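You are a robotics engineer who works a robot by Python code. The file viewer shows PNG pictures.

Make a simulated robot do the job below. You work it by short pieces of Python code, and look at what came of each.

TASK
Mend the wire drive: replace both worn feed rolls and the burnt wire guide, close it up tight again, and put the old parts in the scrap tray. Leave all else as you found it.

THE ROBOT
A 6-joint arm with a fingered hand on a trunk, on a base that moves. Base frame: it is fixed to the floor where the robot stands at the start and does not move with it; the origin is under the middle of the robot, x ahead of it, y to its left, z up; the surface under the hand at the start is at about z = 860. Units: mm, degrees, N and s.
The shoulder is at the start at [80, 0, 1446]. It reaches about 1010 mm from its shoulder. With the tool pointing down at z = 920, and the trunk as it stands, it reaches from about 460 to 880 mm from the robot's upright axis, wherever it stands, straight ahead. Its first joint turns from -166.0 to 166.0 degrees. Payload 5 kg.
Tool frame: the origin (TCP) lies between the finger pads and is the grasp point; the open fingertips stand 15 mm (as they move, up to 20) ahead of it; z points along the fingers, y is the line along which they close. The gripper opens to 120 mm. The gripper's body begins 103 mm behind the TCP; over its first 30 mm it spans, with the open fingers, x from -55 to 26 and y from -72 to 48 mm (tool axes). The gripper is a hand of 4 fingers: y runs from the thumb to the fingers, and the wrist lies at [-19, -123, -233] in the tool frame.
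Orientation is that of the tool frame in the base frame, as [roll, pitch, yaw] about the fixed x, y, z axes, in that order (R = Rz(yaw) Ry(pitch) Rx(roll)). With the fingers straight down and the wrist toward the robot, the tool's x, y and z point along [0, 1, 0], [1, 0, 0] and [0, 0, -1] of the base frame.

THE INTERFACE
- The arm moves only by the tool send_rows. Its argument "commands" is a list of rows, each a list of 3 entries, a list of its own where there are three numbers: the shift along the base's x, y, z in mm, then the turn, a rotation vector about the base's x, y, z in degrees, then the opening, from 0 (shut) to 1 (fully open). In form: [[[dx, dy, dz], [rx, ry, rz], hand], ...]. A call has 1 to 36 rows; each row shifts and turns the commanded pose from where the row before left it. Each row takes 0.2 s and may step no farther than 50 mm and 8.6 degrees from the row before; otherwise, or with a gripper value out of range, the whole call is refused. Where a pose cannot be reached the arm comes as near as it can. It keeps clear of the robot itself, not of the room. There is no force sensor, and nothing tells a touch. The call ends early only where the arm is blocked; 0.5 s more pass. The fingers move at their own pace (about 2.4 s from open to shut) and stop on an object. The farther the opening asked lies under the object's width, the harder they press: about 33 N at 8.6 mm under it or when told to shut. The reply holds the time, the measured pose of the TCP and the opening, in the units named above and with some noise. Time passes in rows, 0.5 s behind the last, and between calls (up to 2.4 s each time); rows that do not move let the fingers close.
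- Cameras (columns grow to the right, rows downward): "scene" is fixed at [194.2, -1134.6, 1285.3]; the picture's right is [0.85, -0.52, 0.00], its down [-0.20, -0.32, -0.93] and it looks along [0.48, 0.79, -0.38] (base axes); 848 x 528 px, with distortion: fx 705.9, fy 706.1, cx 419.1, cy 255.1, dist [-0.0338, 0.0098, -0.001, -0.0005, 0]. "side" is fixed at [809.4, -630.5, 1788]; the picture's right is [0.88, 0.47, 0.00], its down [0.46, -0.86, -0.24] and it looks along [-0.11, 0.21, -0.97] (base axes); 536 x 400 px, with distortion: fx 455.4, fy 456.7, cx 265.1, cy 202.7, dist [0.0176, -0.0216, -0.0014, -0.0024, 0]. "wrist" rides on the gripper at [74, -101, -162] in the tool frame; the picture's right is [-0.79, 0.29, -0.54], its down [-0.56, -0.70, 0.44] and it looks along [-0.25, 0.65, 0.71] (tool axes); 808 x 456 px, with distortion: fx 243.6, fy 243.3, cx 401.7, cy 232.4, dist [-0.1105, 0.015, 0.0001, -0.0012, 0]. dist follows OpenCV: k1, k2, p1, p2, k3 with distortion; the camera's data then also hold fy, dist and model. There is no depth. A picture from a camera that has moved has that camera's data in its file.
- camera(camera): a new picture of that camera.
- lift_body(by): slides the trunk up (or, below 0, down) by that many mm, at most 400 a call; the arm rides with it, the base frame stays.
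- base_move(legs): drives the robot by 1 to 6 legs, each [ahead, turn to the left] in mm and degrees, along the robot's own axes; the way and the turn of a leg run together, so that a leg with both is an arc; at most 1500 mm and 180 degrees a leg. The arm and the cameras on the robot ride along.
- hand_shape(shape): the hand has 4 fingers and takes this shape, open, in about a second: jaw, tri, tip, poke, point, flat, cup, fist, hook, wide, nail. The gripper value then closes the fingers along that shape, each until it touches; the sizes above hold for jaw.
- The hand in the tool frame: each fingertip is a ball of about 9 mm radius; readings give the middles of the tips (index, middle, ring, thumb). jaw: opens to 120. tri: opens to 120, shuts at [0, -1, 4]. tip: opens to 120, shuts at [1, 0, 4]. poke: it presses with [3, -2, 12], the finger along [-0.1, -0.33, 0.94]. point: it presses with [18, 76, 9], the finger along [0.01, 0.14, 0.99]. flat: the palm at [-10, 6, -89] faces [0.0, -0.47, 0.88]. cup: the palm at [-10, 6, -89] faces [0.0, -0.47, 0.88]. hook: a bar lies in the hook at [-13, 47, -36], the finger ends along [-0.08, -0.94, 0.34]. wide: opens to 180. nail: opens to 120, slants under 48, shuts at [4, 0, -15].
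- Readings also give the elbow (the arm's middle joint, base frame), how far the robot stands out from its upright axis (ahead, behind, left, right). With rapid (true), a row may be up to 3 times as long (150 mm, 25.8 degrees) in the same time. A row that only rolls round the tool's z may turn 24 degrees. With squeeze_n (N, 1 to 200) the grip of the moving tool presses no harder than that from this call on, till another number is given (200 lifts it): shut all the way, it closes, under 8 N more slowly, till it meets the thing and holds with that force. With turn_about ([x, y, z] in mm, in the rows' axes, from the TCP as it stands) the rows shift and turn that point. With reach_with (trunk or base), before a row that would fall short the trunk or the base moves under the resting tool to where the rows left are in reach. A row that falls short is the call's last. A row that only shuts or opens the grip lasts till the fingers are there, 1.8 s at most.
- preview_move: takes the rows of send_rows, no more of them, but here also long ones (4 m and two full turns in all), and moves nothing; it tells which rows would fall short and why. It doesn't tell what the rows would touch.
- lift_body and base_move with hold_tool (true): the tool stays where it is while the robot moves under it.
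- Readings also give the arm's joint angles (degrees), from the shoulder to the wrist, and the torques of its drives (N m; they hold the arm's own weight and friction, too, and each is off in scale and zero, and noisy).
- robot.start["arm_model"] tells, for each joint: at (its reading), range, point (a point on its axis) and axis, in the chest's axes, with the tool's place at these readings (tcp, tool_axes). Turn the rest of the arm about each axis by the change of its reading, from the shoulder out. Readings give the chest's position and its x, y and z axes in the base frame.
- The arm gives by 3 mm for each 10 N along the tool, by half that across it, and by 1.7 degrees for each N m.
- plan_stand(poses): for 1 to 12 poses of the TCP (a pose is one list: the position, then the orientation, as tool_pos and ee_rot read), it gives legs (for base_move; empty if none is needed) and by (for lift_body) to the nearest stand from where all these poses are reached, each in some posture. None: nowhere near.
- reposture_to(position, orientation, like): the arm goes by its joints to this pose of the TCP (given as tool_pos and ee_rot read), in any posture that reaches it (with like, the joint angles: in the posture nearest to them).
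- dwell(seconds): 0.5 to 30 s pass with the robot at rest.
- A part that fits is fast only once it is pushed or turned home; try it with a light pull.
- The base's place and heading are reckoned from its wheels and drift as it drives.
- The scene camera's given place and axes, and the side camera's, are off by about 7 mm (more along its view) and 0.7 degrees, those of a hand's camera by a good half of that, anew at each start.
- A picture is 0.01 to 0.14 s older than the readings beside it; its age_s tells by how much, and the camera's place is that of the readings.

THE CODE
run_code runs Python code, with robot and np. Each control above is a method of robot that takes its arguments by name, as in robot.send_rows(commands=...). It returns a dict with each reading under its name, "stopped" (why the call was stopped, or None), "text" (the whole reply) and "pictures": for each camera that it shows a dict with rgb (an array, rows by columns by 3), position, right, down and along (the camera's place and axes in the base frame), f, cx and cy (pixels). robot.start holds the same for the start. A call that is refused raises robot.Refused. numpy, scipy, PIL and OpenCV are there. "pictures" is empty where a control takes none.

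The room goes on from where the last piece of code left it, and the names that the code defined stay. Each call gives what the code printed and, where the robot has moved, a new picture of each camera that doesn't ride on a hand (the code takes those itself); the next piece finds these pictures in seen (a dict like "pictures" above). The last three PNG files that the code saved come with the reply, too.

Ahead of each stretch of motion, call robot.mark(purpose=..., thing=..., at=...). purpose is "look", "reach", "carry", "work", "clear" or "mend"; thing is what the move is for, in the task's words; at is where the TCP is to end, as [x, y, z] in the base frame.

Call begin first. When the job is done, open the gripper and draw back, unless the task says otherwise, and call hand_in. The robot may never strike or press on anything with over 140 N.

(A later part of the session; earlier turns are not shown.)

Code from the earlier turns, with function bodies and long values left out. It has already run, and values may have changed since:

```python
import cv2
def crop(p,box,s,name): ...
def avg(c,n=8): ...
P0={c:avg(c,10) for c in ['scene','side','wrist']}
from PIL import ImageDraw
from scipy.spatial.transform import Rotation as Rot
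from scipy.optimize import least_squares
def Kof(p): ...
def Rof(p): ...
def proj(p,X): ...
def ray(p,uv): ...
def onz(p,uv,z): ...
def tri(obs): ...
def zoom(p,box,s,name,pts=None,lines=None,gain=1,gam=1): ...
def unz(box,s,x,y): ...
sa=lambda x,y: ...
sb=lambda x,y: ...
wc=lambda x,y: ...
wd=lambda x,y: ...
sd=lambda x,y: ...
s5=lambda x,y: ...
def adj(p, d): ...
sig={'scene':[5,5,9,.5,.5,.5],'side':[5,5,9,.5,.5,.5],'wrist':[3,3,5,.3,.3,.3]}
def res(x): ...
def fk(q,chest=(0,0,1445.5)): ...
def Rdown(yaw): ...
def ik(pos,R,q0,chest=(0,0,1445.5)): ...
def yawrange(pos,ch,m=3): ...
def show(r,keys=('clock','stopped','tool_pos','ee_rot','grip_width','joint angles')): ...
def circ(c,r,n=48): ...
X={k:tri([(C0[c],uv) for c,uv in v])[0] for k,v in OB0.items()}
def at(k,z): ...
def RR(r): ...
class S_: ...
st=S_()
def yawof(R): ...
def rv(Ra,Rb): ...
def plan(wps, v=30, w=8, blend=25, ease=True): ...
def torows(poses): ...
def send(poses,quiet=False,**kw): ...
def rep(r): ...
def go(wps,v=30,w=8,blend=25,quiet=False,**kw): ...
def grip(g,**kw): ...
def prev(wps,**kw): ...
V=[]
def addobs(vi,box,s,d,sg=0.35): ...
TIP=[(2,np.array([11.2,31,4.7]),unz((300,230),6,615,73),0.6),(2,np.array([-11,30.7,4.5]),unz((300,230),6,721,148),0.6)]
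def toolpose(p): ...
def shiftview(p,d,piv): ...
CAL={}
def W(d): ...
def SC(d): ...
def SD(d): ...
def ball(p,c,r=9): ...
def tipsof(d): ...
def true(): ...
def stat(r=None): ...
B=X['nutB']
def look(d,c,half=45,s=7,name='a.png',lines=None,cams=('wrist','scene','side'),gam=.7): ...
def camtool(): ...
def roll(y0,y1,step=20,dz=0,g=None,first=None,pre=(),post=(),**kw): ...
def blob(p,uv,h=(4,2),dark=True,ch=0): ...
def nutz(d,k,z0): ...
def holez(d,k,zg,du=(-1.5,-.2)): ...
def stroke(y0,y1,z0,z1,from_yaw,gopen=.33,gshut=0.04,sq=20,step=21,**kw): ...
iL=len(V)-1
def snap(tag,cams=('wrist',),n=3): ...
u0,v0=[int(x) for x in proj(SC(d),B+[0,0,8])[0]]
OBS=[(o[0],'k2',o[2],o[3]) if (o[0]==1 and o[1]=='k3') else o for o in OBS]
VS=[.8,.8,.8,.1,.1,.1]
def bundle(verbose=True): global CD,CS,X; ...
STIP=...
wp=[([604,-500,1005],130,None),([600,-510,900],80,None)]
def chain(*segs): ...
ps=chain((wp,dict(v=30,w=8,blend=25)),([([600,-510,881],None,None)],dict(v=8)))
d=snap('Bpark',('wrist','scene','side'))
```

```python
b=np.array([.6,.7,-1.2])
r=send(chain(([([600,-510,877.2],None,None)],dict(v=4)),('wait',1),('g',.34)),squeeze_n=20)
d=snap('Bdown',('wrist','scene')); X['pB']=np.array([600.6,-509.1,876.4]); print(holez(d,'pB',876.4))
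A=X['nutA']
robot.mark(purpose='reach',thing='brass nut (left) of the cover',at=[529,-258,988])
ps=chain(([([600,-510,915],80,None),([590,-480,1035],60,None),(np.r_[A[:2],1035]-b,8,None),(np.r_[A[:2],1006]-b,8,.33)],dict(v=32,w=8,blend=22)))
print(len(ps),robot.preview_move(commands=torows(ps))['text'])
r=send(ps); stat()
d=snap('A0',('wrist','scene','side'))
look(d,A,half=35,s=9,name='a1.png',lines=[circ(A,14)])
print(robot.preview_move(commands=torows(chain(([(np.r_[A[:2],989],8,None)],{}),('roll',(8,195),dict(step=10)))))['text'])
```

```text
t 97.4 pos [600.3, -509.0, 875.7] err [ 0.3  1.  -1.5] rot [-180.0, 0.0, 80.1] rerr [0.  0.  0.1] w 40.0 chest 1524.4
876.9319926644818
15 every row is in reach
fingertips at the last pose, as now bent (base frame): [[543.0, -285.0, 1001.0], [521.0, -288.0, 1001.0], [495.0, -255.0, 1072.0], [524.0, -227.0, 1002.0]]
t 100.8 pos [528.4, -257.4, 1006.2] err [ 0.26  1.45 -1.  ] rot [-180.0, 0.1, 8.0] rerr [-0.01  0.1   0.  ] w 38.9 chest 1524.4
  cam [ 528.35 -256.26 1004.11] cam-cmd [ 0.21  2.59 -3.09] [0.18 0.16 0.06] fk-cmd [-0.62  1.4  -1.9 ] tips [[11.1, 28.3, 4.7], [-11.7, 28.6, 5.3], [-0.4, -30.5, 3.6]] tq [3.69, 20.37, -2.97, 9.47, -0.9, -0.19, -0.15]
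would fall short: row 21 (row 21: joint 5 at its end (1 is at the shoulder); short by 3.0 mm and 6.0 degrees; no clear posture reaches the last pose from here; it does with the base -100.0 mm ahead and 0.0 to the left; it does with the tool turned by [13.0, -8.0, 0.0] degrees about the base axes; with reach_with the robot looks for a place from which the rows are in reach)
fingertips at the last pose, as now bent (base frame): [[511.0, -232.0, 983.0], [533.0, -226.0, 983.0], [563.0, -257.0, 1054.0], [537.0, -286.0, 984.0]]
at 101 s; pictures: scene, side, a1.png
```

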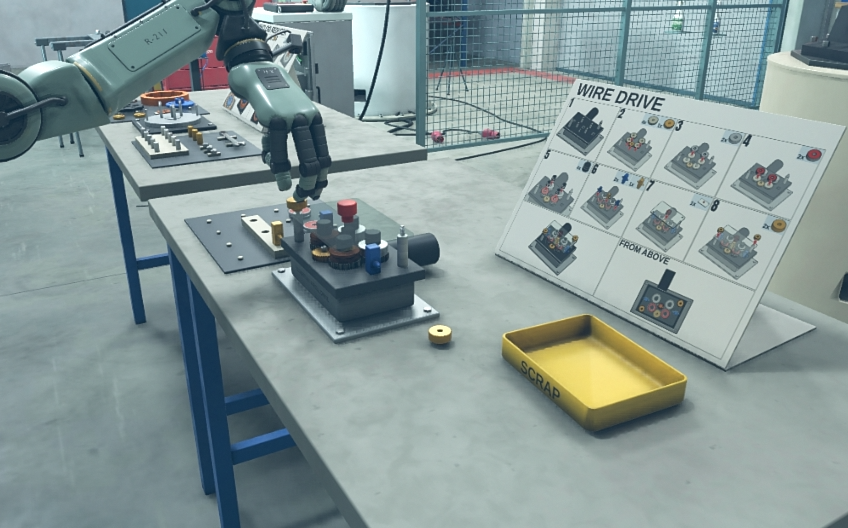

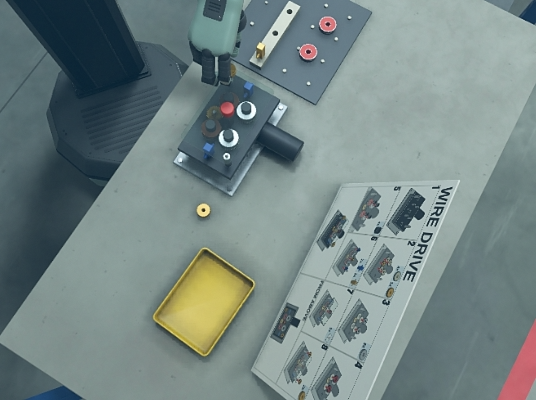

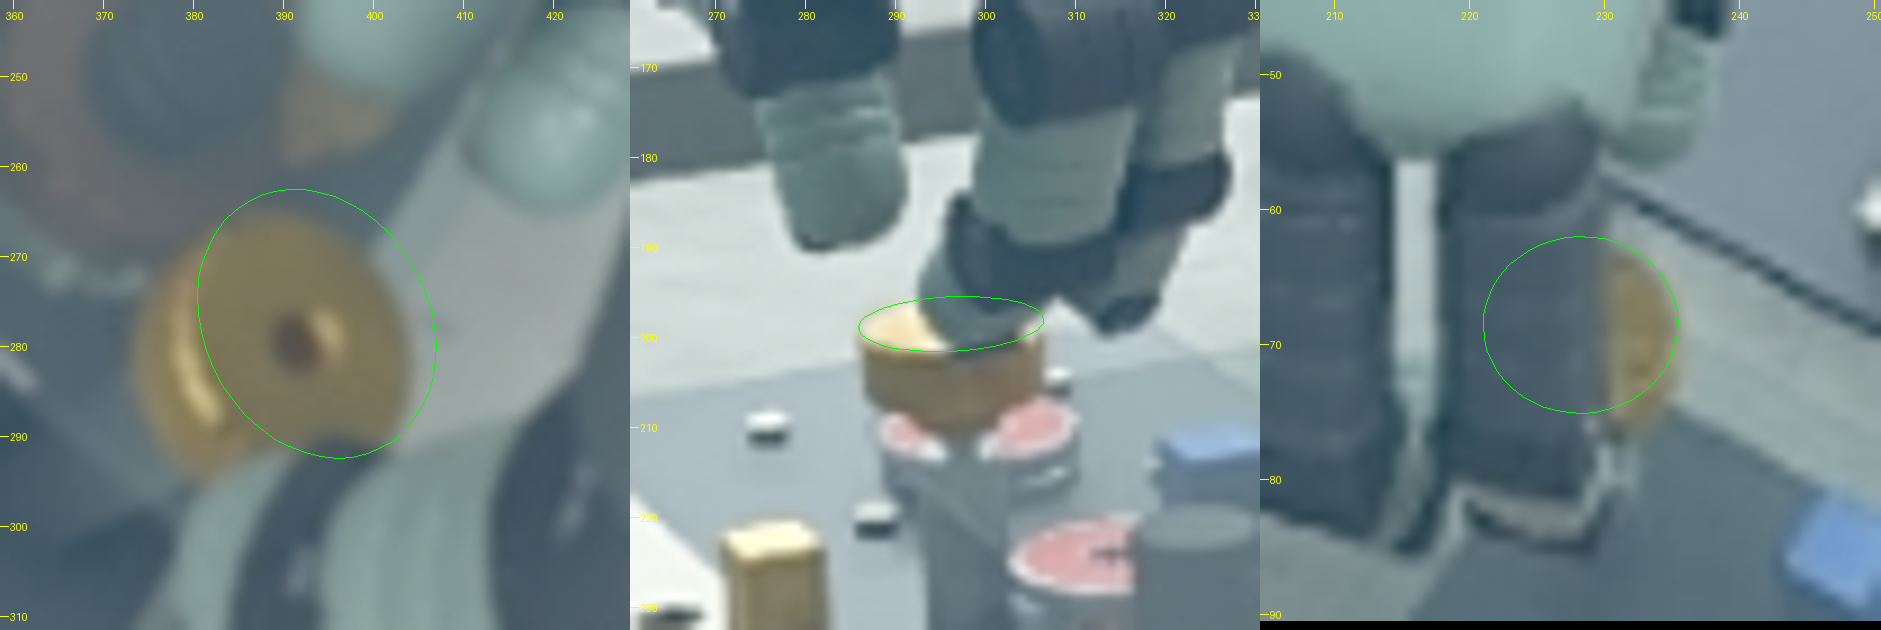

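```python
cD=(X['nutA']+X['nutB'])[:2]/2; v_=X['blueL']-X['blueR']; aD=np.arctan2(v_[1],v_[0])-np.pi/2
def R2(a): return np.array([[np.cos(a),-np.sin(a)],[np.sin(a),np.cos(a)]])
def loc(p): return np.r_[R2(aD).T@(np.array(p[:2])-cD),p[2]]
def glo(x,y,z): return np.r_[cD+R2(aD)@[x,y],z]
print(cD,np.degrees(aD))
for k in ['nutA','nutB','knob','pin','blueL','blueR','capL','capR','capFL','capFR','plNL','plNR','plFL','plFR','bNL','bNR']: print(k,loc(X[k]))
PR={}
def cyl(name,c,z0,z1,r,edge=True): PR[name]=dict(t='c',c=np.array(c[:2],float),z0=z0,z1=z1,r=r,edge=edge)
def box(name,c,z0,z1,sx,sy,a,edge=True): PR[name]=dict(t='b',c=np.array(c[:2],float),z0=z0,z1=z1,s=np.array([sx,sy])/2,a=a,edge=edge)
def pedges(P,cam,step=1.5):
    pts=[];tn=[]
    def seg(a,b):
        a=np.array(a,float);b=np.array(b,float);n=max(1,int(np.linalg.norm(b-a)/step)); 
        for t in (np.arange(n)+.5)/n:
            if min(t,1-t)*np.linalg.norm(b-a)>1.2: pts.append(a+t*(b-a)); tn.append((b-a)/np.linalg.norm(b-a))
    if P['t']=='c':
        n=max(12,int(2*np.pi*P['r']/step)); t=np.arange(n)*2*np.pi/n
        dv=cam['position'][:2]-P['c']; D=np.linalg.norm(dv)
        for a in t:
            e=np.array([np.cos(a),np.sin(a)]); pts.append(np.r_[P['c']+P['r']*e,P['z1']]); tn.append([-e[1],e[0],0])
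            if P.get('bot') and e@dv>P['r']: pts.append(np.r_[P['c']+P['r']*e,P['z0']]); tn.append([-e[1],e[0],0])
        if D>P['r']*1.5 and P['z1']-P['z0']>4:
            a0=np.arctan2(dv[1],dv[0]); da=np.arccos(P['r']/D)
            for a in (a0-da,a0+da):
                q=P['c']+P['r']*np.array([np.cos(a),np.sin(a)]); seg(np.r_[q,P['z0']],np.r_[q,P['z1']])
    else:
        cs=[P['c']+R2(P['a'])@(P['s']*s) for s in [(1,1),(-1,1),(-1,-1),(1,-1)]]
        for i in range(4): seg(np.r_[cs[i],P['z1']],np.r_[cs[(i+1)%4],P['z1']])
        if P['z1']-P['z0']>20:
            for i in range(4): seg(np.r_[cs[i],P['z0']],np.r_[cs[i],P['z1']])
    return np.array(pts),np.array(tn,float)
def blocked(o,pts,prims,shr=.25):
    d=pts-o; out=np.zeros(len(pts),bool)
    for P in prims.values():
        with np.errstate(all='ignore'):
            ta=(P['z0']+shr-o[2])/d[:,2]; tb=(P['z1']-shr-o[2])/d[:,2]; lo=np.minimum(ta,tb); hi=np.maximum(ta,tb)
            oc=o[:2]-P['c']
            if P['t']=='c':
                a=(d[:,:2]**2).sum(1); bb=d[:,:2]@oc; c=oc@oc-(P['r']-shr)**2; ds=bb*bb-a*c; sq=np.sqrt(np.clip(ds,0,None))
                lo=np.maximum(lo,(-bb-sq)/a); hi=np.where(ds>0,np.minimum(hi,(-bb+sq)/a),-1)
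            else:
                Rm=R2(P['a']); ol=Rm.T@oc; dl=d[:,:2]@Rm
                for k in range(2):
                    ta=(-P['s'][k]+shr-ol[k])/dl[:,k]; tb=(P['s'][k]-shr-ol[k])/dl[:,k]; lo=np.maximum(lo,np.minimum(ta,tb)); hi=np.minimum(hi,np.maximum(ta,tb))
        out|=(lo<hi)&(lo<1)&(hi>0)
    return out
def handmask(d,extra=0):
    m=np.zeros((456,808),np.uint8); ct=camtool(); f=np.array(d['r']['fingertips'],float)
    cv2.fillPoly(m,[np.array([(455,165),(485,150),(808,175),(808,456),(680,456),(520,285),(470,325),(430,338),(408,325),(412,285),(440,215),(415,200)],np.int32)],1)
    uv=proj(ct,f)
    for i,(e,r0,r1) in {0:((432,200),14,20),1:((450,220),14,20),3:((440,300),19,32)}.items():
        for t in np.linspace(0,1,15): cv2.circle(m,tuple(int(x) for x in uv[i]+(np.array(e)-uv[i])*t),int(r0+(r1-r0)*t),1,-1)
    if extra: cv2.circle(m,tuple(int(x) for x in proj(ct,[0,0,6])[0]),extra,1,-1)
    return m
def samp(im,uv): return cv2.remap(im,uv[...,0].astype(np.float32),uv[...,1].astype(np.float32),cv2.INTER_CUBIC,borderMode=cv2.BORDER_REPLICATE)
def edgeset(cam,names,mask=None,prims=None):
    prims=PR if prims is None else prims
    L=[(pedges(prims[k],cam),k) for k in names]; pts=np.vstack([l[0][0] for l in L]); tn=np.vstack([l[0][1] for l in L]); ids=np.concatenate([[l[1]]*len(l[0][0]) for l in L])
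    c=(pts-cam['position'])@Rof(cam).T; ok=(c[:,2]>50)&(np.hypot(c[:,0],c[:,1])<1.7*c[:,2])
    pts,tn,ids=pts[ok],tn[ok],ids[ok]
    uv=proj(cam,pts); H,Wd=cam['rgb'].shape[:2]
    ok=(uv[:,0]>5)&(uv[:,0]<Wd-5)&(uv[:,1]>5)&(uv[:,1]<H-5)&~blocked(cam['position'],pts,prims)
    if mask is not None: ok&=mask[np.clip(uv[:,1].astype(int),0,H-1),np.clip(uv[:,0].astype(int),0,Wd-1)]==0
    return pts[ok],tn[ok],ids[ok]
def edgemeas(cam,pts,tn,rg=2.0):
    im=np.sqrt(cam['rgb'].astype(np.float32)/255)**2*255
    uv=proj(cam,pts); t=proj(cam,pts+.1*tn)-uv; t/=np.linalg.norm(t,axis=1)[:,None]+1e-9; n=np.c_[-t[:,1],t[:,0]]
    s=np.arange(-rg-.5,rg+.51,.125); pr=samp(im,uv[:,None,:]+s[None,:,None]*n[:,None,:])
    g=np.linalg.norm(pr[:,8:]-pr[:,:-8],axis=2); s=s[4:-4]
    i=np.argmax(g*np.exp(-.5*(s/(rg*1.2))**2),1)
    for _ in range(6):
        ar=np.arange(len(i)); up=g[ar,np.minimum(i+1,len(s)-1)]>g[ar,i]; dn=g[ar,np.maximum(i-1,0)]>g[ar,i]; i=np.clip(i+up-(dn&~up),0,len(s)-1)
    gm=g[np.arange(len(i)),i]; w=np.clip((gm-5)/20,0,1)*((i>0)&(i<len(s)-1))
    return uv+s[i][:,None]*n,n,w
def track(d,names=None,extra=0,show=None,init=None):
    cam0=W(d); t0,R0=toolpose(d['wrist']); names=names or [k for k,P in PR.items() if P['edge']]
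    pri=(t0+np.array(d['r']['tool_pos'])+(d['cmd']+b))/3 if init is None else init
    x=np.r_[pri-t0,0,0,0]; x0=x.copy(); m=handmask(d,extra)
    for rg in (3,2,1.5,1.2,1.2):
        cam=shiftview(cam0,x,t0); pts,tn,ids=edgeset(cam,names,m); q,n,w=edgemeas(cam,pts,tn,rg)
        f=lambda x:np.r_[((proj(shiftview(cam0,x,t0),pts)-q)*n).sum(1)*w/1.0,(x-x0)/[2,2,2,.1,.1,.1]*1.0]
        s=least_squares(f,x,loss='cauchy',f_scale=.5); x=s.x
    cam=shiftview(cam0,x,t0); d['cam']=cam; d['true']=t0+x[:3]; d['trueR']=Rot.from_rotvec(np.radians(x[3:])).as_matrix()@R0
    e=((proj(cam,pts)-q)*n).sum(1)
    print(d['tag'],'true',d['true'],'true-cmd',d['true']-d['cmd'],'drot',x[3:],'n',int(w.sum()),'mad',np.median(np.abs(e[w>.3])).round(2))
    if show:
        uv=proj(cam,pts); bx=(int(uv[:,0].min())-5,int(uv[:,1].min())-5,int(uv[:,0].max())+5,int(uv[:,1].max())+5)
        s_=min(1400/(bx[2]-bx[0]),1000/(bx[3]-bx[1]))
        im=zoom(cam,bx,s_,None,gam=.8); dr=ImageDraw.Draw(im)
        for (u,v),ww in zip(uv,w): xx,yy=(u-bx[0]+.5)*s_,(v-bx[1]+.5)*s_; dr.ellipse([xx-1,yy-1,xx+1,yy+1],fill=(0,255,0) if ww>.3 else (255,0,255))
        im.save(show)
    return d['true']
zP=924.4
box('plate',cD,zP-10,zP,124.5,197,aD); box('body',cD,868,zP-10,112,180,aD,False)
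for k in ['blueL','blueR']: box(k,X[k],zP,960.2,14,14,aD)
box('guide',cD,zP,960.2,14,14,aD,False)
for k in ['L','R','FL','FR']:
    cyl('cap'+k,X['cap'+k],945.5,962,10); cyl('roll'+k,X['cap'+k],934,945.5,20 if len(k)==1 else 19.5); cyl('gear'+k,X['cap'+k],zP,934,21,False)
cyl('pinion',X['pin'],zP,933.5,17.5); cyl('pin',X['pin'],933.5,940,3.5)
cyl('postA',X['nutA'],zP,967.6,7); cyl('postB',X['nutB'],zP,967.6,7)
cyl('nutA',X['nutA'],976.6,986.6,14); PR['nutA']['bot']=True
cyl('knob',cD,981,995.6,13); PR['knob']['bot']=True; cyl('neck',cD,971,981,7.5,False)
cyl('motor',glo(100,26,0),870,915,30,False)
track(V[iL],extra=26); track(d,show='a1.png')
```

```text
[ 568.22 -334.2 ] -2.4231127185893393
nutA [-42.65  74.31 986.67]
nutB [ 42.65 -74.31 986.48]
knob [  0.29   0.28 995.63]
pin [-34.76  -0.03 940.1 ]
blueL [  0.19  75.62 960.48]
blueR [  0.19 -75.35 960.26]
capL [-20.43  33.61 962.45]
capR [-20.2  -33.38 961.77]
capFL [ 20.22  33.68 962.19]
capFR [ 20.19 -33.42 962.1 ]
plNL [-61.81  98.84 923.92]
plNR [-61.72 -99.17 924.32]
plFL [ 61.91  98.81 924.02]
plFR [ 62.18 -98.53 924.  ]
bNL [-61.26 108.05 871.48]
bNR [ -61.24 -106.2   871.94]
Blift true [ 608.49 -409.66 1013.49] true-cmd [ 0.79  1.15 -1.64] drot [0.16 0.   0.02] n 784 mad 0.21
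A0 true [ 527.79 -259.71 1004.92] true-cmd [-0.35 -0.86 -2.28] drot [-0.03 -0.44  0.02] n 605 mad 0.29
at 101 s; pictures: a1.png
```

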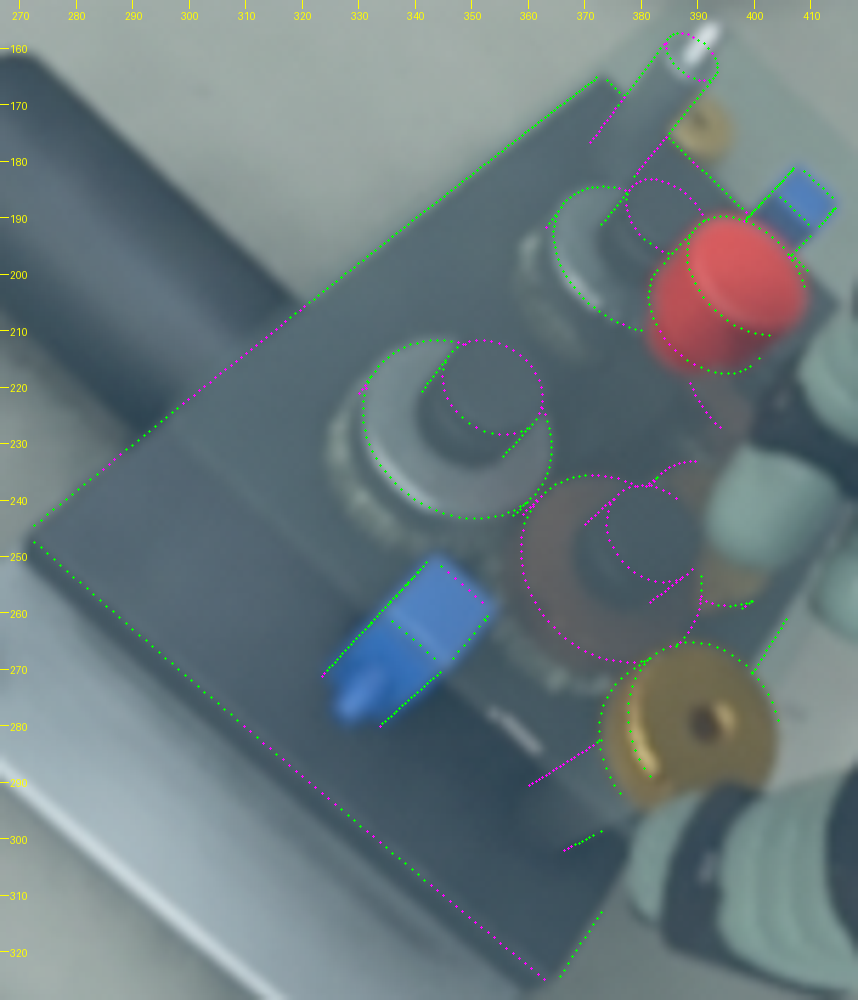

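```python
def track(d,names=None,extra=0,show=None,init=None,quiet=False):
    cam0=W(d); t0,R0=toolpose(d['wrist']); names=names or [k for k,P in PR.items() if P['edge']]
    pri=(t0+np.array(d['r']['tool_pos'])+2*(d['cmd']+b))/4 if init is None else init
    x=np.r_[pri-t0,rv(R0,RR(d['r']))/2]; x0=x.copy(); m=handmask(d,extra)
    for rg in (2.5,2,1.5,1.2,1.2):
        cam=shiftview(cam0,x,t0); pts,tn,ids=edgeset(cam,names,m); q,n,w=edgemeas(cam,pts,tn,rg)
        w=w*np.where(np.isin(ids,['plate','mat','bar','foot']),.5,1)
        def f(x):
            e=((proj(shiftview(cam0,x,t0),pts)-q)*n).sum(1)
            return np.r_[np.sign(e)*np.sqrt(np.log1p((e/.5)**2))*.5*w/1.2,(x-x0)/[1,1,1,.05,.05,.05]]
        s=least_squares(f,x); x=s.x
    cam=shiftview(cam0,x,t0); d['cam']=cam; d['true']=t0+x[:3]; d['trueR']=Rot.from_rotvec(np.radians(x[3:])).as_matrix()@R0
    e=((proj(cam,pts)-q)*n).sum(1)
    if not quiet: print(d['tag'],'true',d['true'],'true-cmd',d['true']-d['cmd'],'drot',x[3:]-x0[3:],'n',int(w.sum()),'mad',np.median(np.abs(e[w>.3])).round(2))
    if show: overlay(cam,pts,w,show)
    return d['true']
def overlay(cam,pts,w,name,bx=None,size=(1300,900),gam=.8):
    uv=proj(cam,pts); bx=bx or (int(uv[:,0].min())-5,int(uv[:,1].min())-5,int(uv[:,0].max())+5,int(uv[:,1].max())+5)
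    s_=min(size[0]/(bx[2]-bx[0]),size[1]/(bx[3]-bx[1]))
    im=zoom(cam,bx,s_,None,gam=gam); dr=ImageDraw.Draw(im)
    for (u,v),ww in zip(uv,w): xx,yy=(u-bx[0]+.5)*s_,(v-bx[1]+.5)*s_; dr.ellipse([xx-1,yy-1,xx+1,yy+1],fill=(0,255,0) if ww>.3 else (255,0,255))
    if name: im.save(name)
    return im
def fitprim(k,cams,keys=('x','y','z1','r'),masks=None,sg=None,prims=None,rgs=(2,1.5,1.2,1.2),quiet=False):
    prims=PR if prims is None else prims; P=prims[k]
    def get(): return np.array([{'x':P['c'][0],'y':P['c'][1],'z':P['z1'],'z1':P['z1'],'z0':P['z0'],'r':P.get('r',0),'s':P['s'][0] if 's' in P else 0,'a':np.degrees(P.get('a',0))}[q] for q in keys])
    x0=get(); x=x0.copy(); h=P['z1']-P['z0']
    def put(x):
        for q,v in zip(keys,x):
            if q=='x': P['c'][0]=v
            elif q=='y': P['c'][1]=v
            elif q=='z': P['z1']=v; P['z0']=v-h
            elif q=='s': P['s']=np.array([v,v])
            elif q=='a': P['a']=np.radians(v)
            else: P[q]=v
    def moved(pts,P0_):
        q=pts.copy(); dxy=q[:,:2]-P0_['c']
        if P['t']=='c': dxy*=P['r']/P0_['r']
        else: dxy=((dxy@R2(P0_['a']))*P['s']/P0_['s'])@R2(P['a']).T
        q[:,:2]=P['c']+dxy; q[:,2]=P['z0']+(q[:,2]-P0_['z0'])/(P0_['z1']-P0_['z0'])*(P['z1']-P['z0']); return q
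    import copy
    for rg in rgs:
        Pc=copy.deepcopy(P); M=[]
        for i,cam in enumerate(cams):
            pts,tn,_=edgeset(cam,[k],masks[i] if masks else None,prims)
            if len(pts)>3: M.append((cam,pts)+edgemeas(cam,pts,tn,rg))
        def f(x):
            put(x); r=[(x-x0)/(sg or [3]*len(x))]
            for cam,pts,q,n,w in M:
                e=((proj(cam,moved(pts,Pc))-q)*n).sum(1); r.append(np.sign(e)*np.sqrt(np.log1p((e/.5)**2))*.5*w/.6)
            return np.concatenate(r)
        x=least_squares(f,x).x; put(x)
    if not quiet: print(k,dict(zip(keys,x.round(2).tolist())),'d',x-x0,'n',[int(m[4].sum()) for m in M])
    return x
C=CAL['C']; cams=[C['scene'],C['side'],C[0],C[1],C[2],C[iL]]; masks=[None,None]+[handmask(V[i],26 if i==iL else 0) for i in (0,1,2,iL)]
for k in ['blueL','blueR']: fitprim(k,cams,('x','y','z1','s'),masks)
for k in ['rollFL','rollFR','rollL','rollR','pinion','knob','nutA']: fitprim(k,cams,('x','y','z1','r'),masks)
track(V[iL],extra=26); track(V[1]); track(V[2]); track(d,show='a1.png')
```

```text
blueL {'x': 571.48, 'y': -258.94, 'z1': 960.38, 's': 6.96} d [-0.13 -0.28  0.18 -0.04] n [47, 82, 53, 39, 24, 50]
blueR {'x': 565.2, 'y': -409.3, 'z1': 960.18, 's': 7.16} d [-0.02  0.19 -0.02  0.16] n [60, 23, 53, 49, 69]
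rollFL {'x': 590.03, 'y': -301.39, 'z1': 945.32, 'r': 19.5} d [ 0.18  0.02 -0.18 -0.  ] n [54, 91, 60, 81, 78, 10]
rollFR {'x': 587.43, 'y': -368.62, 'z1': 944.84, 'r': 19.65} d [ 0.45 -0.17 -0.66  0.15] n [60, 87, 92, 83, 41, 49]
rollL {'x': 549.31, 'y': -299.68, 'z1': 944.79, 'r': 19.83} d [ 0.09  0.07 -0.71 -0.17] n [59, 43, 40, 43, 38, 14]
rollR {'x': 548.07, 'y': -365.9, 'z1': 943.81, 'r': 20.77} d [ 1.44  0.79 -1.69  0.77] n [57, 48, 39, 28, 3, 26]
pinion {'x': 533.56, 'y': -332.66, 'z1': 933.29, 'r': 16.11} d [ 0.07  0.1  -0.21 -1.39] n [43, 46, 63, 50, 9, 49]
knob {'x': 568.45, 'y': -333.92, 'z1': 995.77, 'r': 12.48} d [ 0.24  0.28  0.17 -0.52] n [83, 88, 82, 86, 77, 57]
nutA {'x': 528.96, 'y': -258.21, 'z1': 986.21, 'r': 13.53} d [ 0.22 -0.06 -0.39 -0.47] n [86, 84, 76, 53, 81]
Blift true [ 608.53 -409.67 1013.57] true-cmd [ 0.82  1.14 -1.56] drot [ 0.    0.   -0.01] n 683 mad 0.19
v2 true [ 590.91 -424.44 1074.01] true-cmd [ 0.91  0.56 -0.99] drot [-0.01 -0.01  0.02] n 774 mad 0.29
v3 true [ 615.28 -406.51 1020.82] true-cmd [ 0.28  0.49 -1.18] drot [-0.01 -0.   -0.02] n 518 mad 0.29
A0 true [ 528.13 -258.92 1005.59] true-cmd [-0.01 -0.07 -1.61] drot [-0.   -0.01  0.01] n 520 mad 0.3
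at 101 s; pictures: a1.png
```

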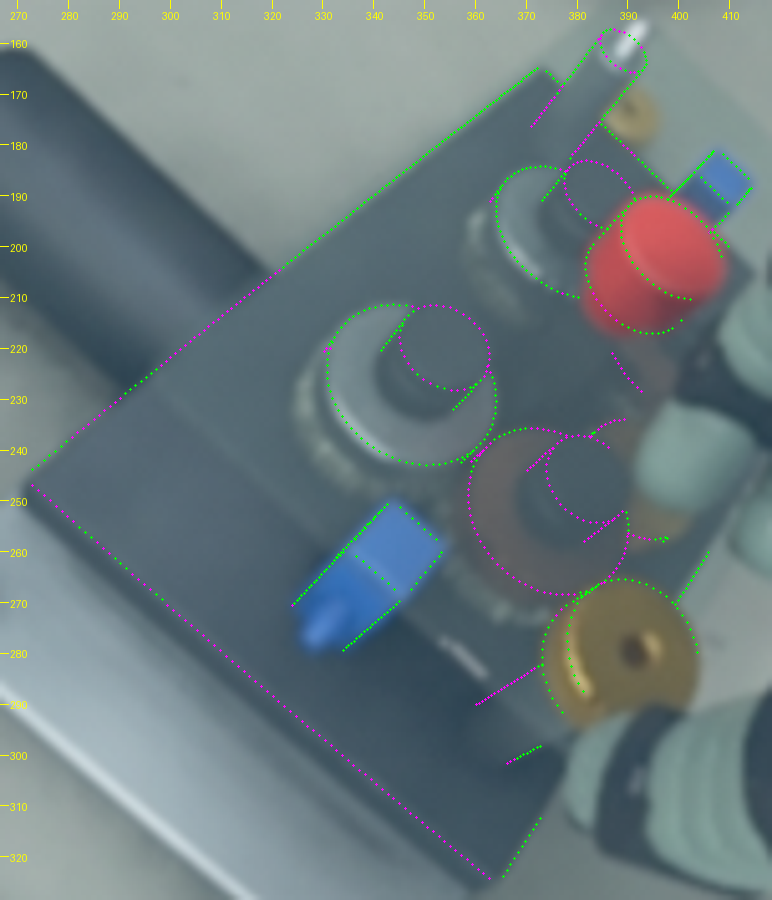

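```python
PR['rollR'].update(c=glo(-20.3,-33.5,0)[:2],r=19.9,z1=945.); PR['rollL'].update(z1=945.)
print(robot.preview_move(commands=torows(chain(([([528.6,-258.5,993],2,None)],{}),('roll',(2,186),dict(step=20)))))['text'][:200])
r=send(chain(([([528.6,-258.5,988.8],2,.33)],dict(v=8))),quiet=True)
robot.mark(purpose='work',thing='brass nut (left) of the cover',at=[529,-258,993])
r=send(chain(('g',0.0),('roll',(2,186),dict(step=16,first=.3,dz=.6))),squeeze_n=200); stat()
d=snap('As',('wrist','scene'))
zA=[holez(P0,'nutA',986.6),holez(d,'nutA',987.2)]; print(zA)
look(d,A,half=25,s=14,cams=('scene','wrist'),name='e.png')
```

```text
every row is in reach
fingertips at the last pose, as now bent (base frame): [[515.0, -230.0, 987.0], [538.0, -228.0, 987.0], [563.0, -262.0, 1058.0], [532.0, -288.0, 988.0]]
t 106.4 pos [528.1, -257.0, 988.0] err [-0.5  1.5 -1.4] rot [179.8, 0.2, -174.3] rerr [ 0.22 -0.18 -0.3 ] w 14.7 chest 1524.8
  cam [ 528.95 -258.    987.14] cam-cmd [ 0.35  0.5  -2.26] [ 0.17 -0.11 -0.06] fk-cmd [-0.13  0.7  -0.74] tips [[11.9, 14.6, 3.9], [-12.9, 15.3, 4.0], [1.1, -18.5, 2.7]] tq [2.24, 24.87, -2.47, 9.08, 1.99, -1.1, 0.03]
[np.float64(985.9039124574654), np.float64(986.618924580571)]
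at 106 s; pictures: scene, side, e.png
```

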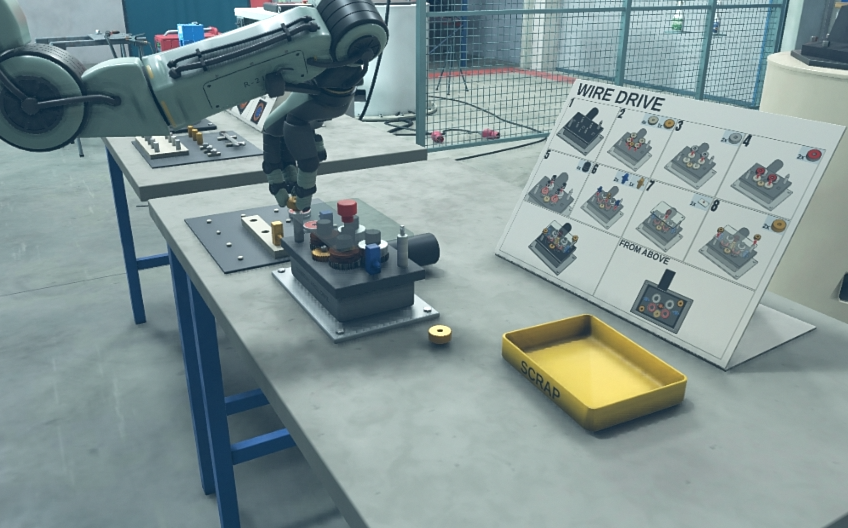

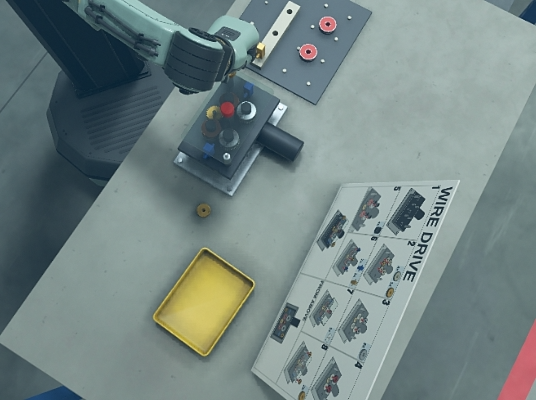

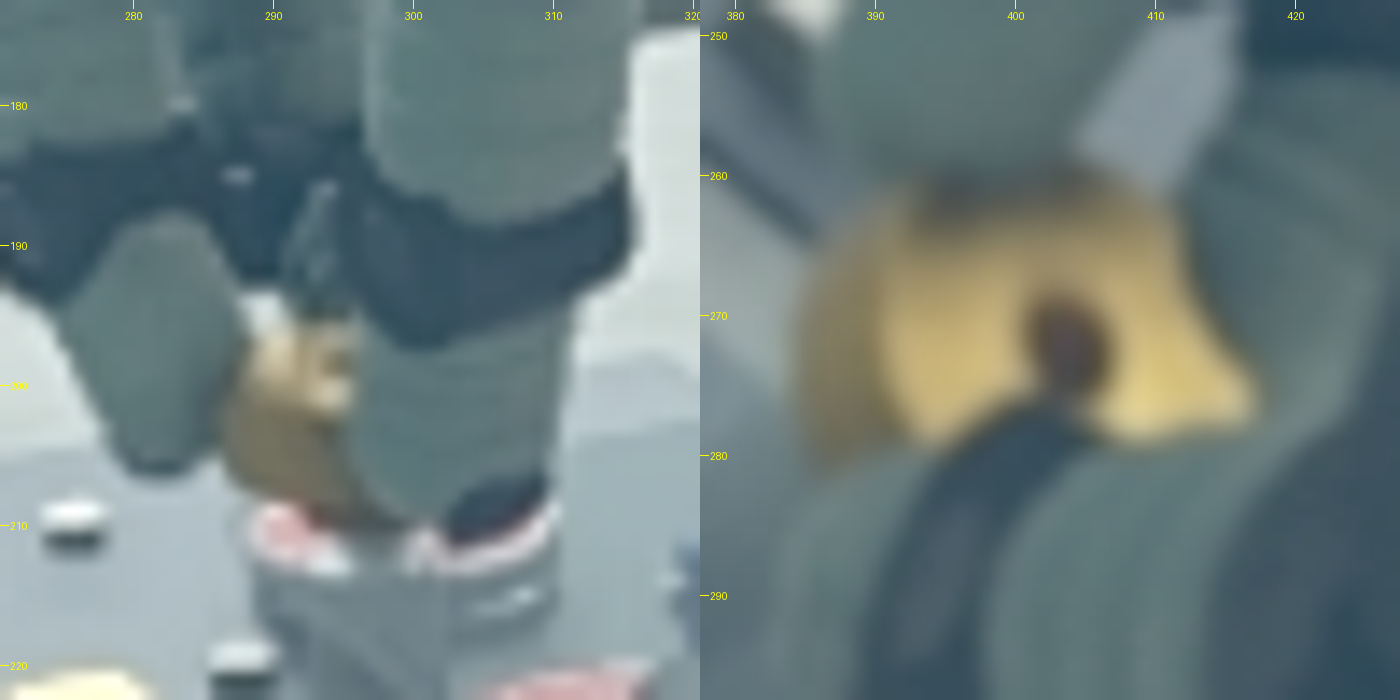

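```python
for i in range(2,10):
    z0=988.8+0.51*(i-1)
    r=stroke(2,186,z0,z0+(1.0 if i<7 else 3.0),186,quiet=True)
    d=snap('As',('wrist','scene')); zA.append(holez(d,'nutA',zA[-1]+.8,du=(-1.8,-.8))); print(i,np.array(zA),r['grip_width'])
    if abs(zA[-1]-zA[-2]-.5)>.7: break
stat()
look(d,A,half=25,s=14,cams=('scene','wrist'),name='e2.png')
```

```text
2 [985.9  986.62 987.36] 20.6
3 [985.9  986.62 987.36 987.62] 16.1
4 [985.9  986.62 987.36 987.62 987.97] 19.8
5 [985.9  986.62 987.36 987.62 987.97 988.68] 20.4
6 [985.9  986.62 987.36 987.62 987.97 988.68 989.04] 15.0
7 [985.9  986.62 987.36 987.62 987.97 988.68 989.04 989.57] 14.9
8 [985.9  986.62 987.36 987.62 987.97 988.68 989.04 989.57 990.23] 19.7
9 [985.9  986.62 987.36 987.62 987.97 988.68 989.04 989.57 990.23 992.3 ] 19.9
  cam [ 530.23 -258.56  994.28] cam-cmd [ 1.63 -0.06 -1.6 ] [-0.24 -0.2  -0.33] fk-cmd [-0.48  0.19 -2.44] tips [[12.7, 18.4, 4.5], [-11.4, 18.8, 3.8], [0.0, -17.6, 3.5]] tq [2.89, 25.21, -2.69, 8.75, 1.55, -0.63, 0.01]
at 169 s; pictures: scene, side, e2.png
```

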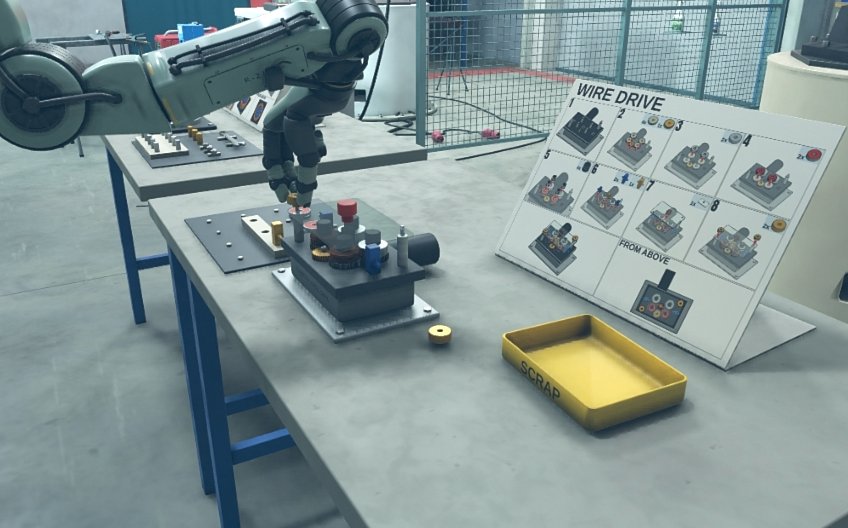

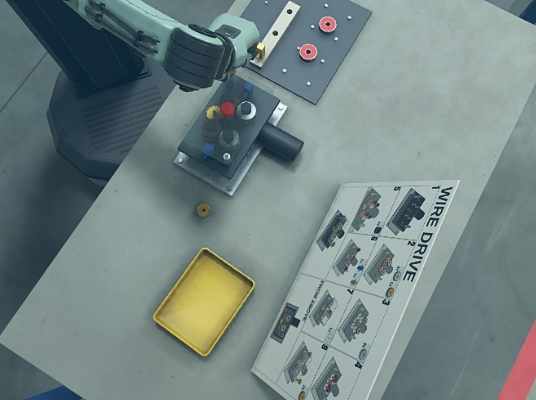

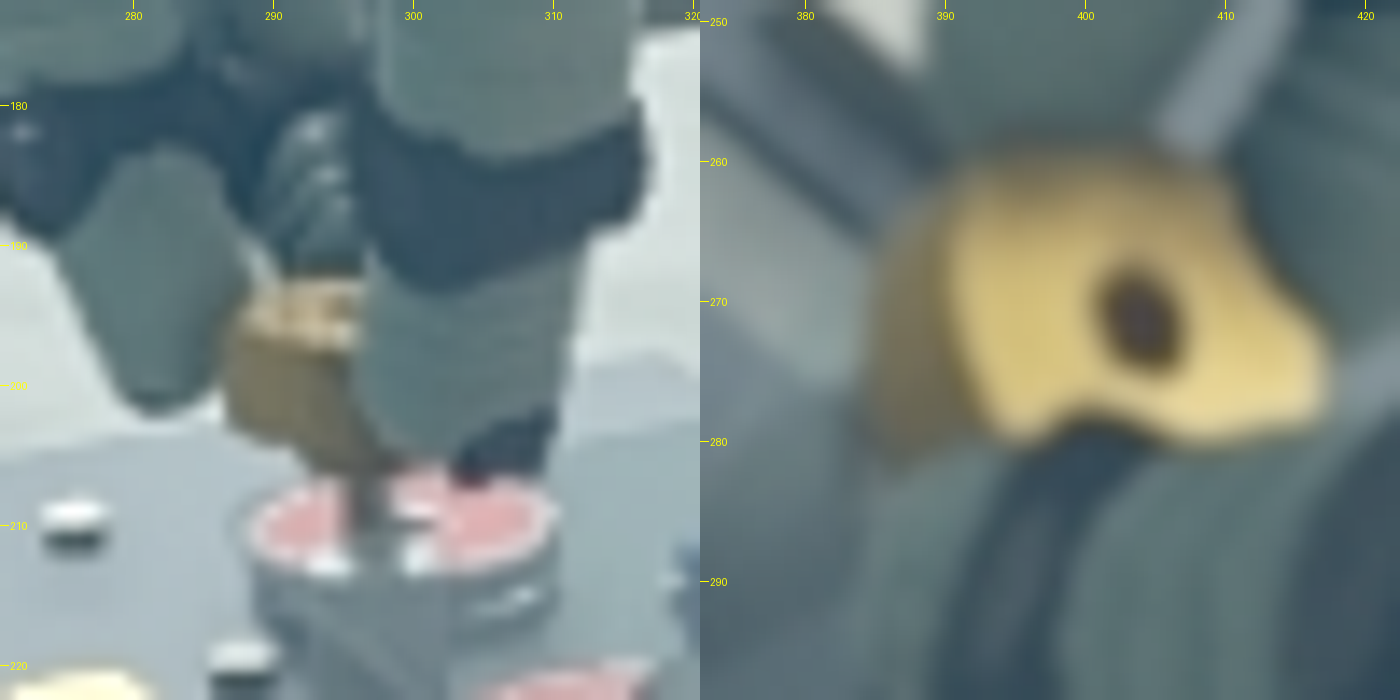

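```python
robot.mark(purpose='carry',thing='brass nut (left) of the cover',at=[525,-510,878])
p=st.p.copy()
ps=chain(([(p+[0,0,16],None,None)],dict(v=7)),([(p+[0,0,42],176,None),([520,-490,1035],95,None),([525,-510,990],80,None),([525,-510,897],80,None)],dict(v=32,w=8,blend=20)),([([525,-510,881],None,None)],dict(v=8)))
print(len(ps),robot.preview_move(commands=torows(ps))['text'][:150])
r=send(ps)
d=snap('Apark',('wrist','scene','side'))
X['pA']=np.array([525.5,-509.5,878]); print(holez(d,'pA',878.4))
look(d,X['pA'],half=35,s=9,name='a1.png',lines=[circ(at('pA',861.4),8)],cams=('wrist','scene'))
```

```text
25 would fall short: row 2, 4 (row 2: joint 5 at its end (1 is at the shoulder); short by 6.0 mm and 0.0 degrees; another posture of the arm reaches the 
t 169.6 pos [530.7, -258.1, 996.3] err [  5.7 251.9 115.3] rot [-179.8, -0.1, -174.6] rerr [ -0.07   0.25 105.4 ] w 20.3 chest 1523.8
880.6831450668757
at 170 s; pictures: scene, side, a1.png
```

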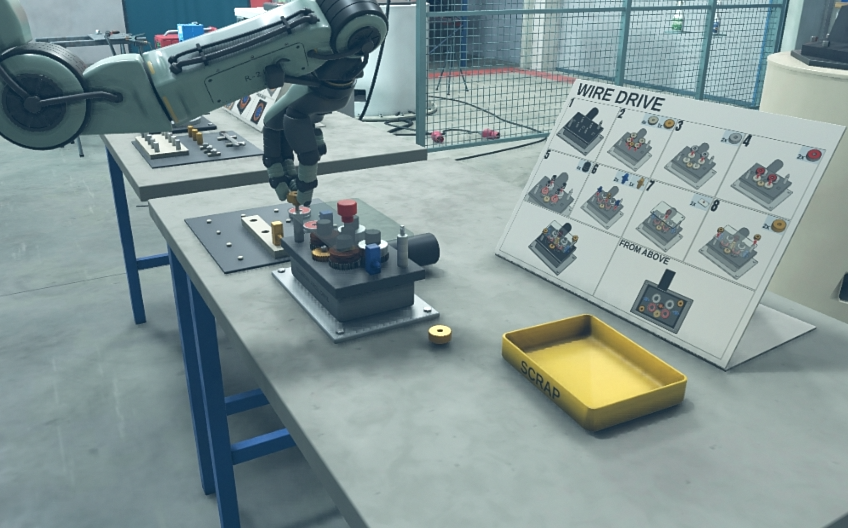

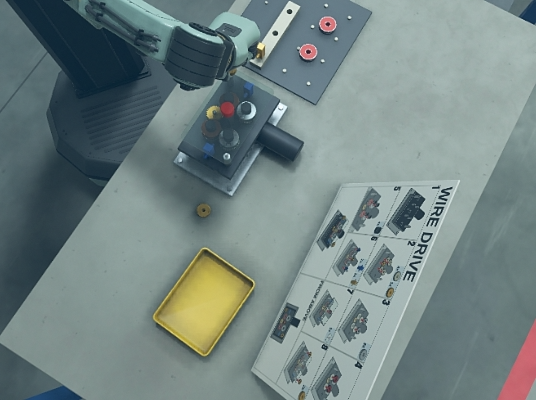

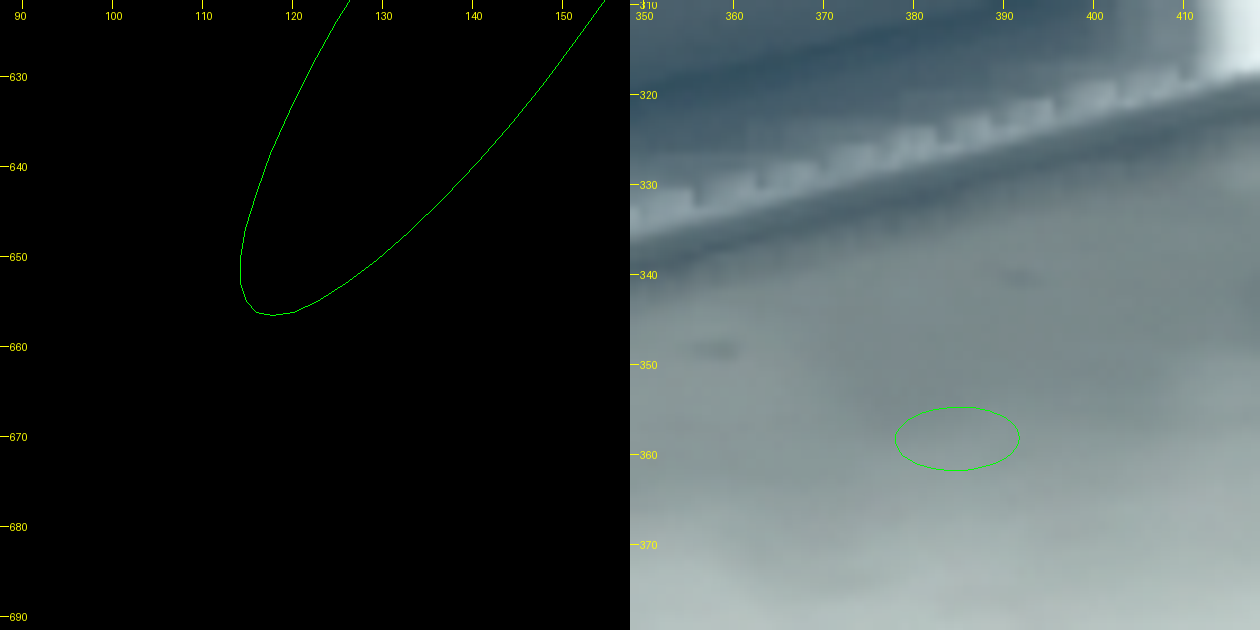

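```python
print(r['text'][:900])
pv=robot.preview_move(commands=[[[0,0,0],[0,0,0],0.04]]); print(pv)
V.pop()
st.p=np.array([528.6,-258.5,997.5]); st.R=Rdown(186)
d=snap('Ashort',('wrist','scene')); track(d,names=[k for k,P in PR.items() if P['edge'] and k!='nutA'],extra=26)
print(holez(d,'nutA',994,du=(-1.8,-.8)))
t,R=d['true'],d['trueR']; print([(t+R@np.array(f)).round(1) for f in r['fingertips']])
```

```text
clock: 169.6
tool_pos: [530.7, -258.1, 996.3]
ee_rot: [-179.8, -0.1, -174.6]
grip_width: 20.3
shape: tri
fingertips: [[11.3, 17.9, 3.3], [-11.4, 18.8, 3.8], [-33.7, -5.1, -78.1], [-0.7, -18.9, 2.8]]
joint angles: [-28.7, 22.1, 0.0, 85.9, 38.9, -115.3, -93.4]
joint torques: [3.16, 24.98, -3.13, 8.97, 1.66, -0.53, -0.08]
elbow: [233.3, -303.6, 1159.9]
out of reach, approached as far as the arm can: row 2 (row 2: joint 5 at its end (1 is at the shoulder); short by 5.0 mm and 0.0 degrees)
joints allow a turn about the tool's z of: [180.0, 0.0]
trunk travel left (down, up): [-803.0, 37.0]
robot x, y, heading: [-9.1, -208.0, -41.5]
stands out: [606.0, 296.0, 390.0, 338.0]
chest position: [-10.9, -208.0, 1523.8]
chest axes: [[0.7492, -0.6623, 0.0], [0.6623, 0.7492, 0.0], [0.0, 0.0, 1.0]]
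{'stopped': None, 'text': 'every row is in reach\nfingertips at the last pose, as now bent (base frame): [[517.0, -240.0, 993.0], [539.0, -238.0, 993.0], [563.0, -259.0, 1075.0], [532.0, -276.0, 994.0]]', 'every row is in reach': '', 'fingertips at the last pose, as now bent (base frame)': [[517.0, -240.0, 993.0], [539.0, -238.0, 993.0], [563.0, -259.0, 1075.0], [532.0, -276.0, 994.0]], 'pictures': {}}
Ashort true [ 530.33 -258.06  995.76] true-cmd [ 1.73  0.44 -1.74] drot [ 0.   -0.01 -0.  ] n 371 mad 0.32
994.5235557869947
[array([ 517.4, -241.3,  992.4]), array([ 539.9, -238.3,  991.9]), array([ 564.4, -259.6, 1073.9]), array([ 532.8, -276.8,  993. ])]
at 170 s; pictures: scene, side
```

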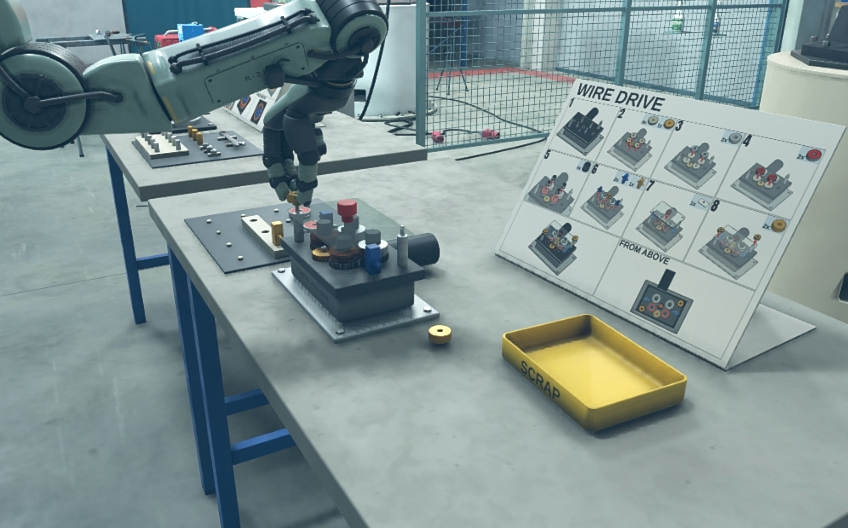

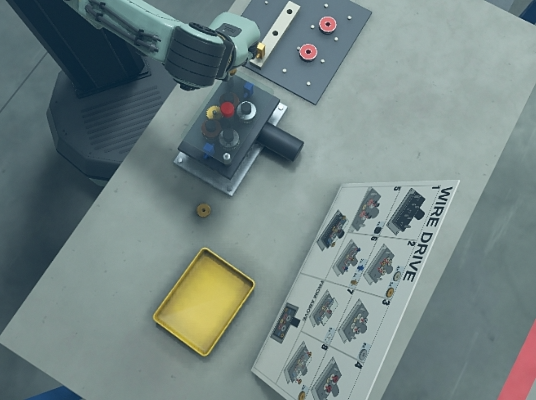

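```python
def send(poses,quiet=False,**kw):
    for i in range(0,len(poses),36):
        ch=poses[i:i+36]; rows=torows(ch)
        pv=robot.preview_move(commands=rows)['text']
        if not pv.startswith('every row'): raise RuntimeError('NOT SENT: '+pv[:400])
        r=robot.send_rows(commands=rows,**kw); st.last=r
        st.p,st.R,st.g=ch[-1]
        if r['stopped'] or 'out of reach' in r['text']:
            print('STOPPED',r['text']); st.p=np.array(r['tool_pos'])-b; st.R=RR(r); raise RuntimeError('stopped')
    if not quiet: rep(r)
    return r
st.p=np.array([529.8,-257.7,996.8]); st.R=RR(r); st.g=.04
p=st.p.copy()
ps=chain(([(p+[0,0,14],176,None)],dict(v=6)),([(p+[0,0,42],158,None),([520,-490,1035],90,None),([525,-510,990],80,None),([525,-510,897],80,None)],dict(v=32,w=8,blend=20)),([([525,-510,881],None,None)],dict(v=8)))
robot.mark(purpose='carry',thing='brass nut (left) of the cover',at=[525,-510,878])
r=send(ps); stat()
d=snap('Apark',('wrist','scene','side'))
X['pA']=np.array([525.5,-509.5,878]); print(holez(d,'pA',878.4))
look(d,X['pA'],half=35,s=9,name='a2.png',lines=[circ(at('pA',861.4),8)],cams=('wrist','scene'))
```

```text
t 174.7 pos [527.2, -509.8, 881.8] err [2.2 0.2 0.8] rot [179.7, 0.2, 80.0] rerr [-0.25 -0.26  0.  ] w 22.0 chest 1523.8
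  cam [ 526.19 -508.1   881.34] cam-cmd [1.19 1.9  0.34] [-0.2  -0.27  0.12] fk-cmd [-0.01  0.19  0.5 ] tips [[11.2, 17.0, 4.5], [-12.6, 16.9, 2.9], [-1.0, -18.9, 3.0]] tq [3.45, 19.95, -3.05, 10.2, 1.05, 0.74, 0.06]
881.8730250150651
at 175 s; pictures: scene, side, a2.png
```

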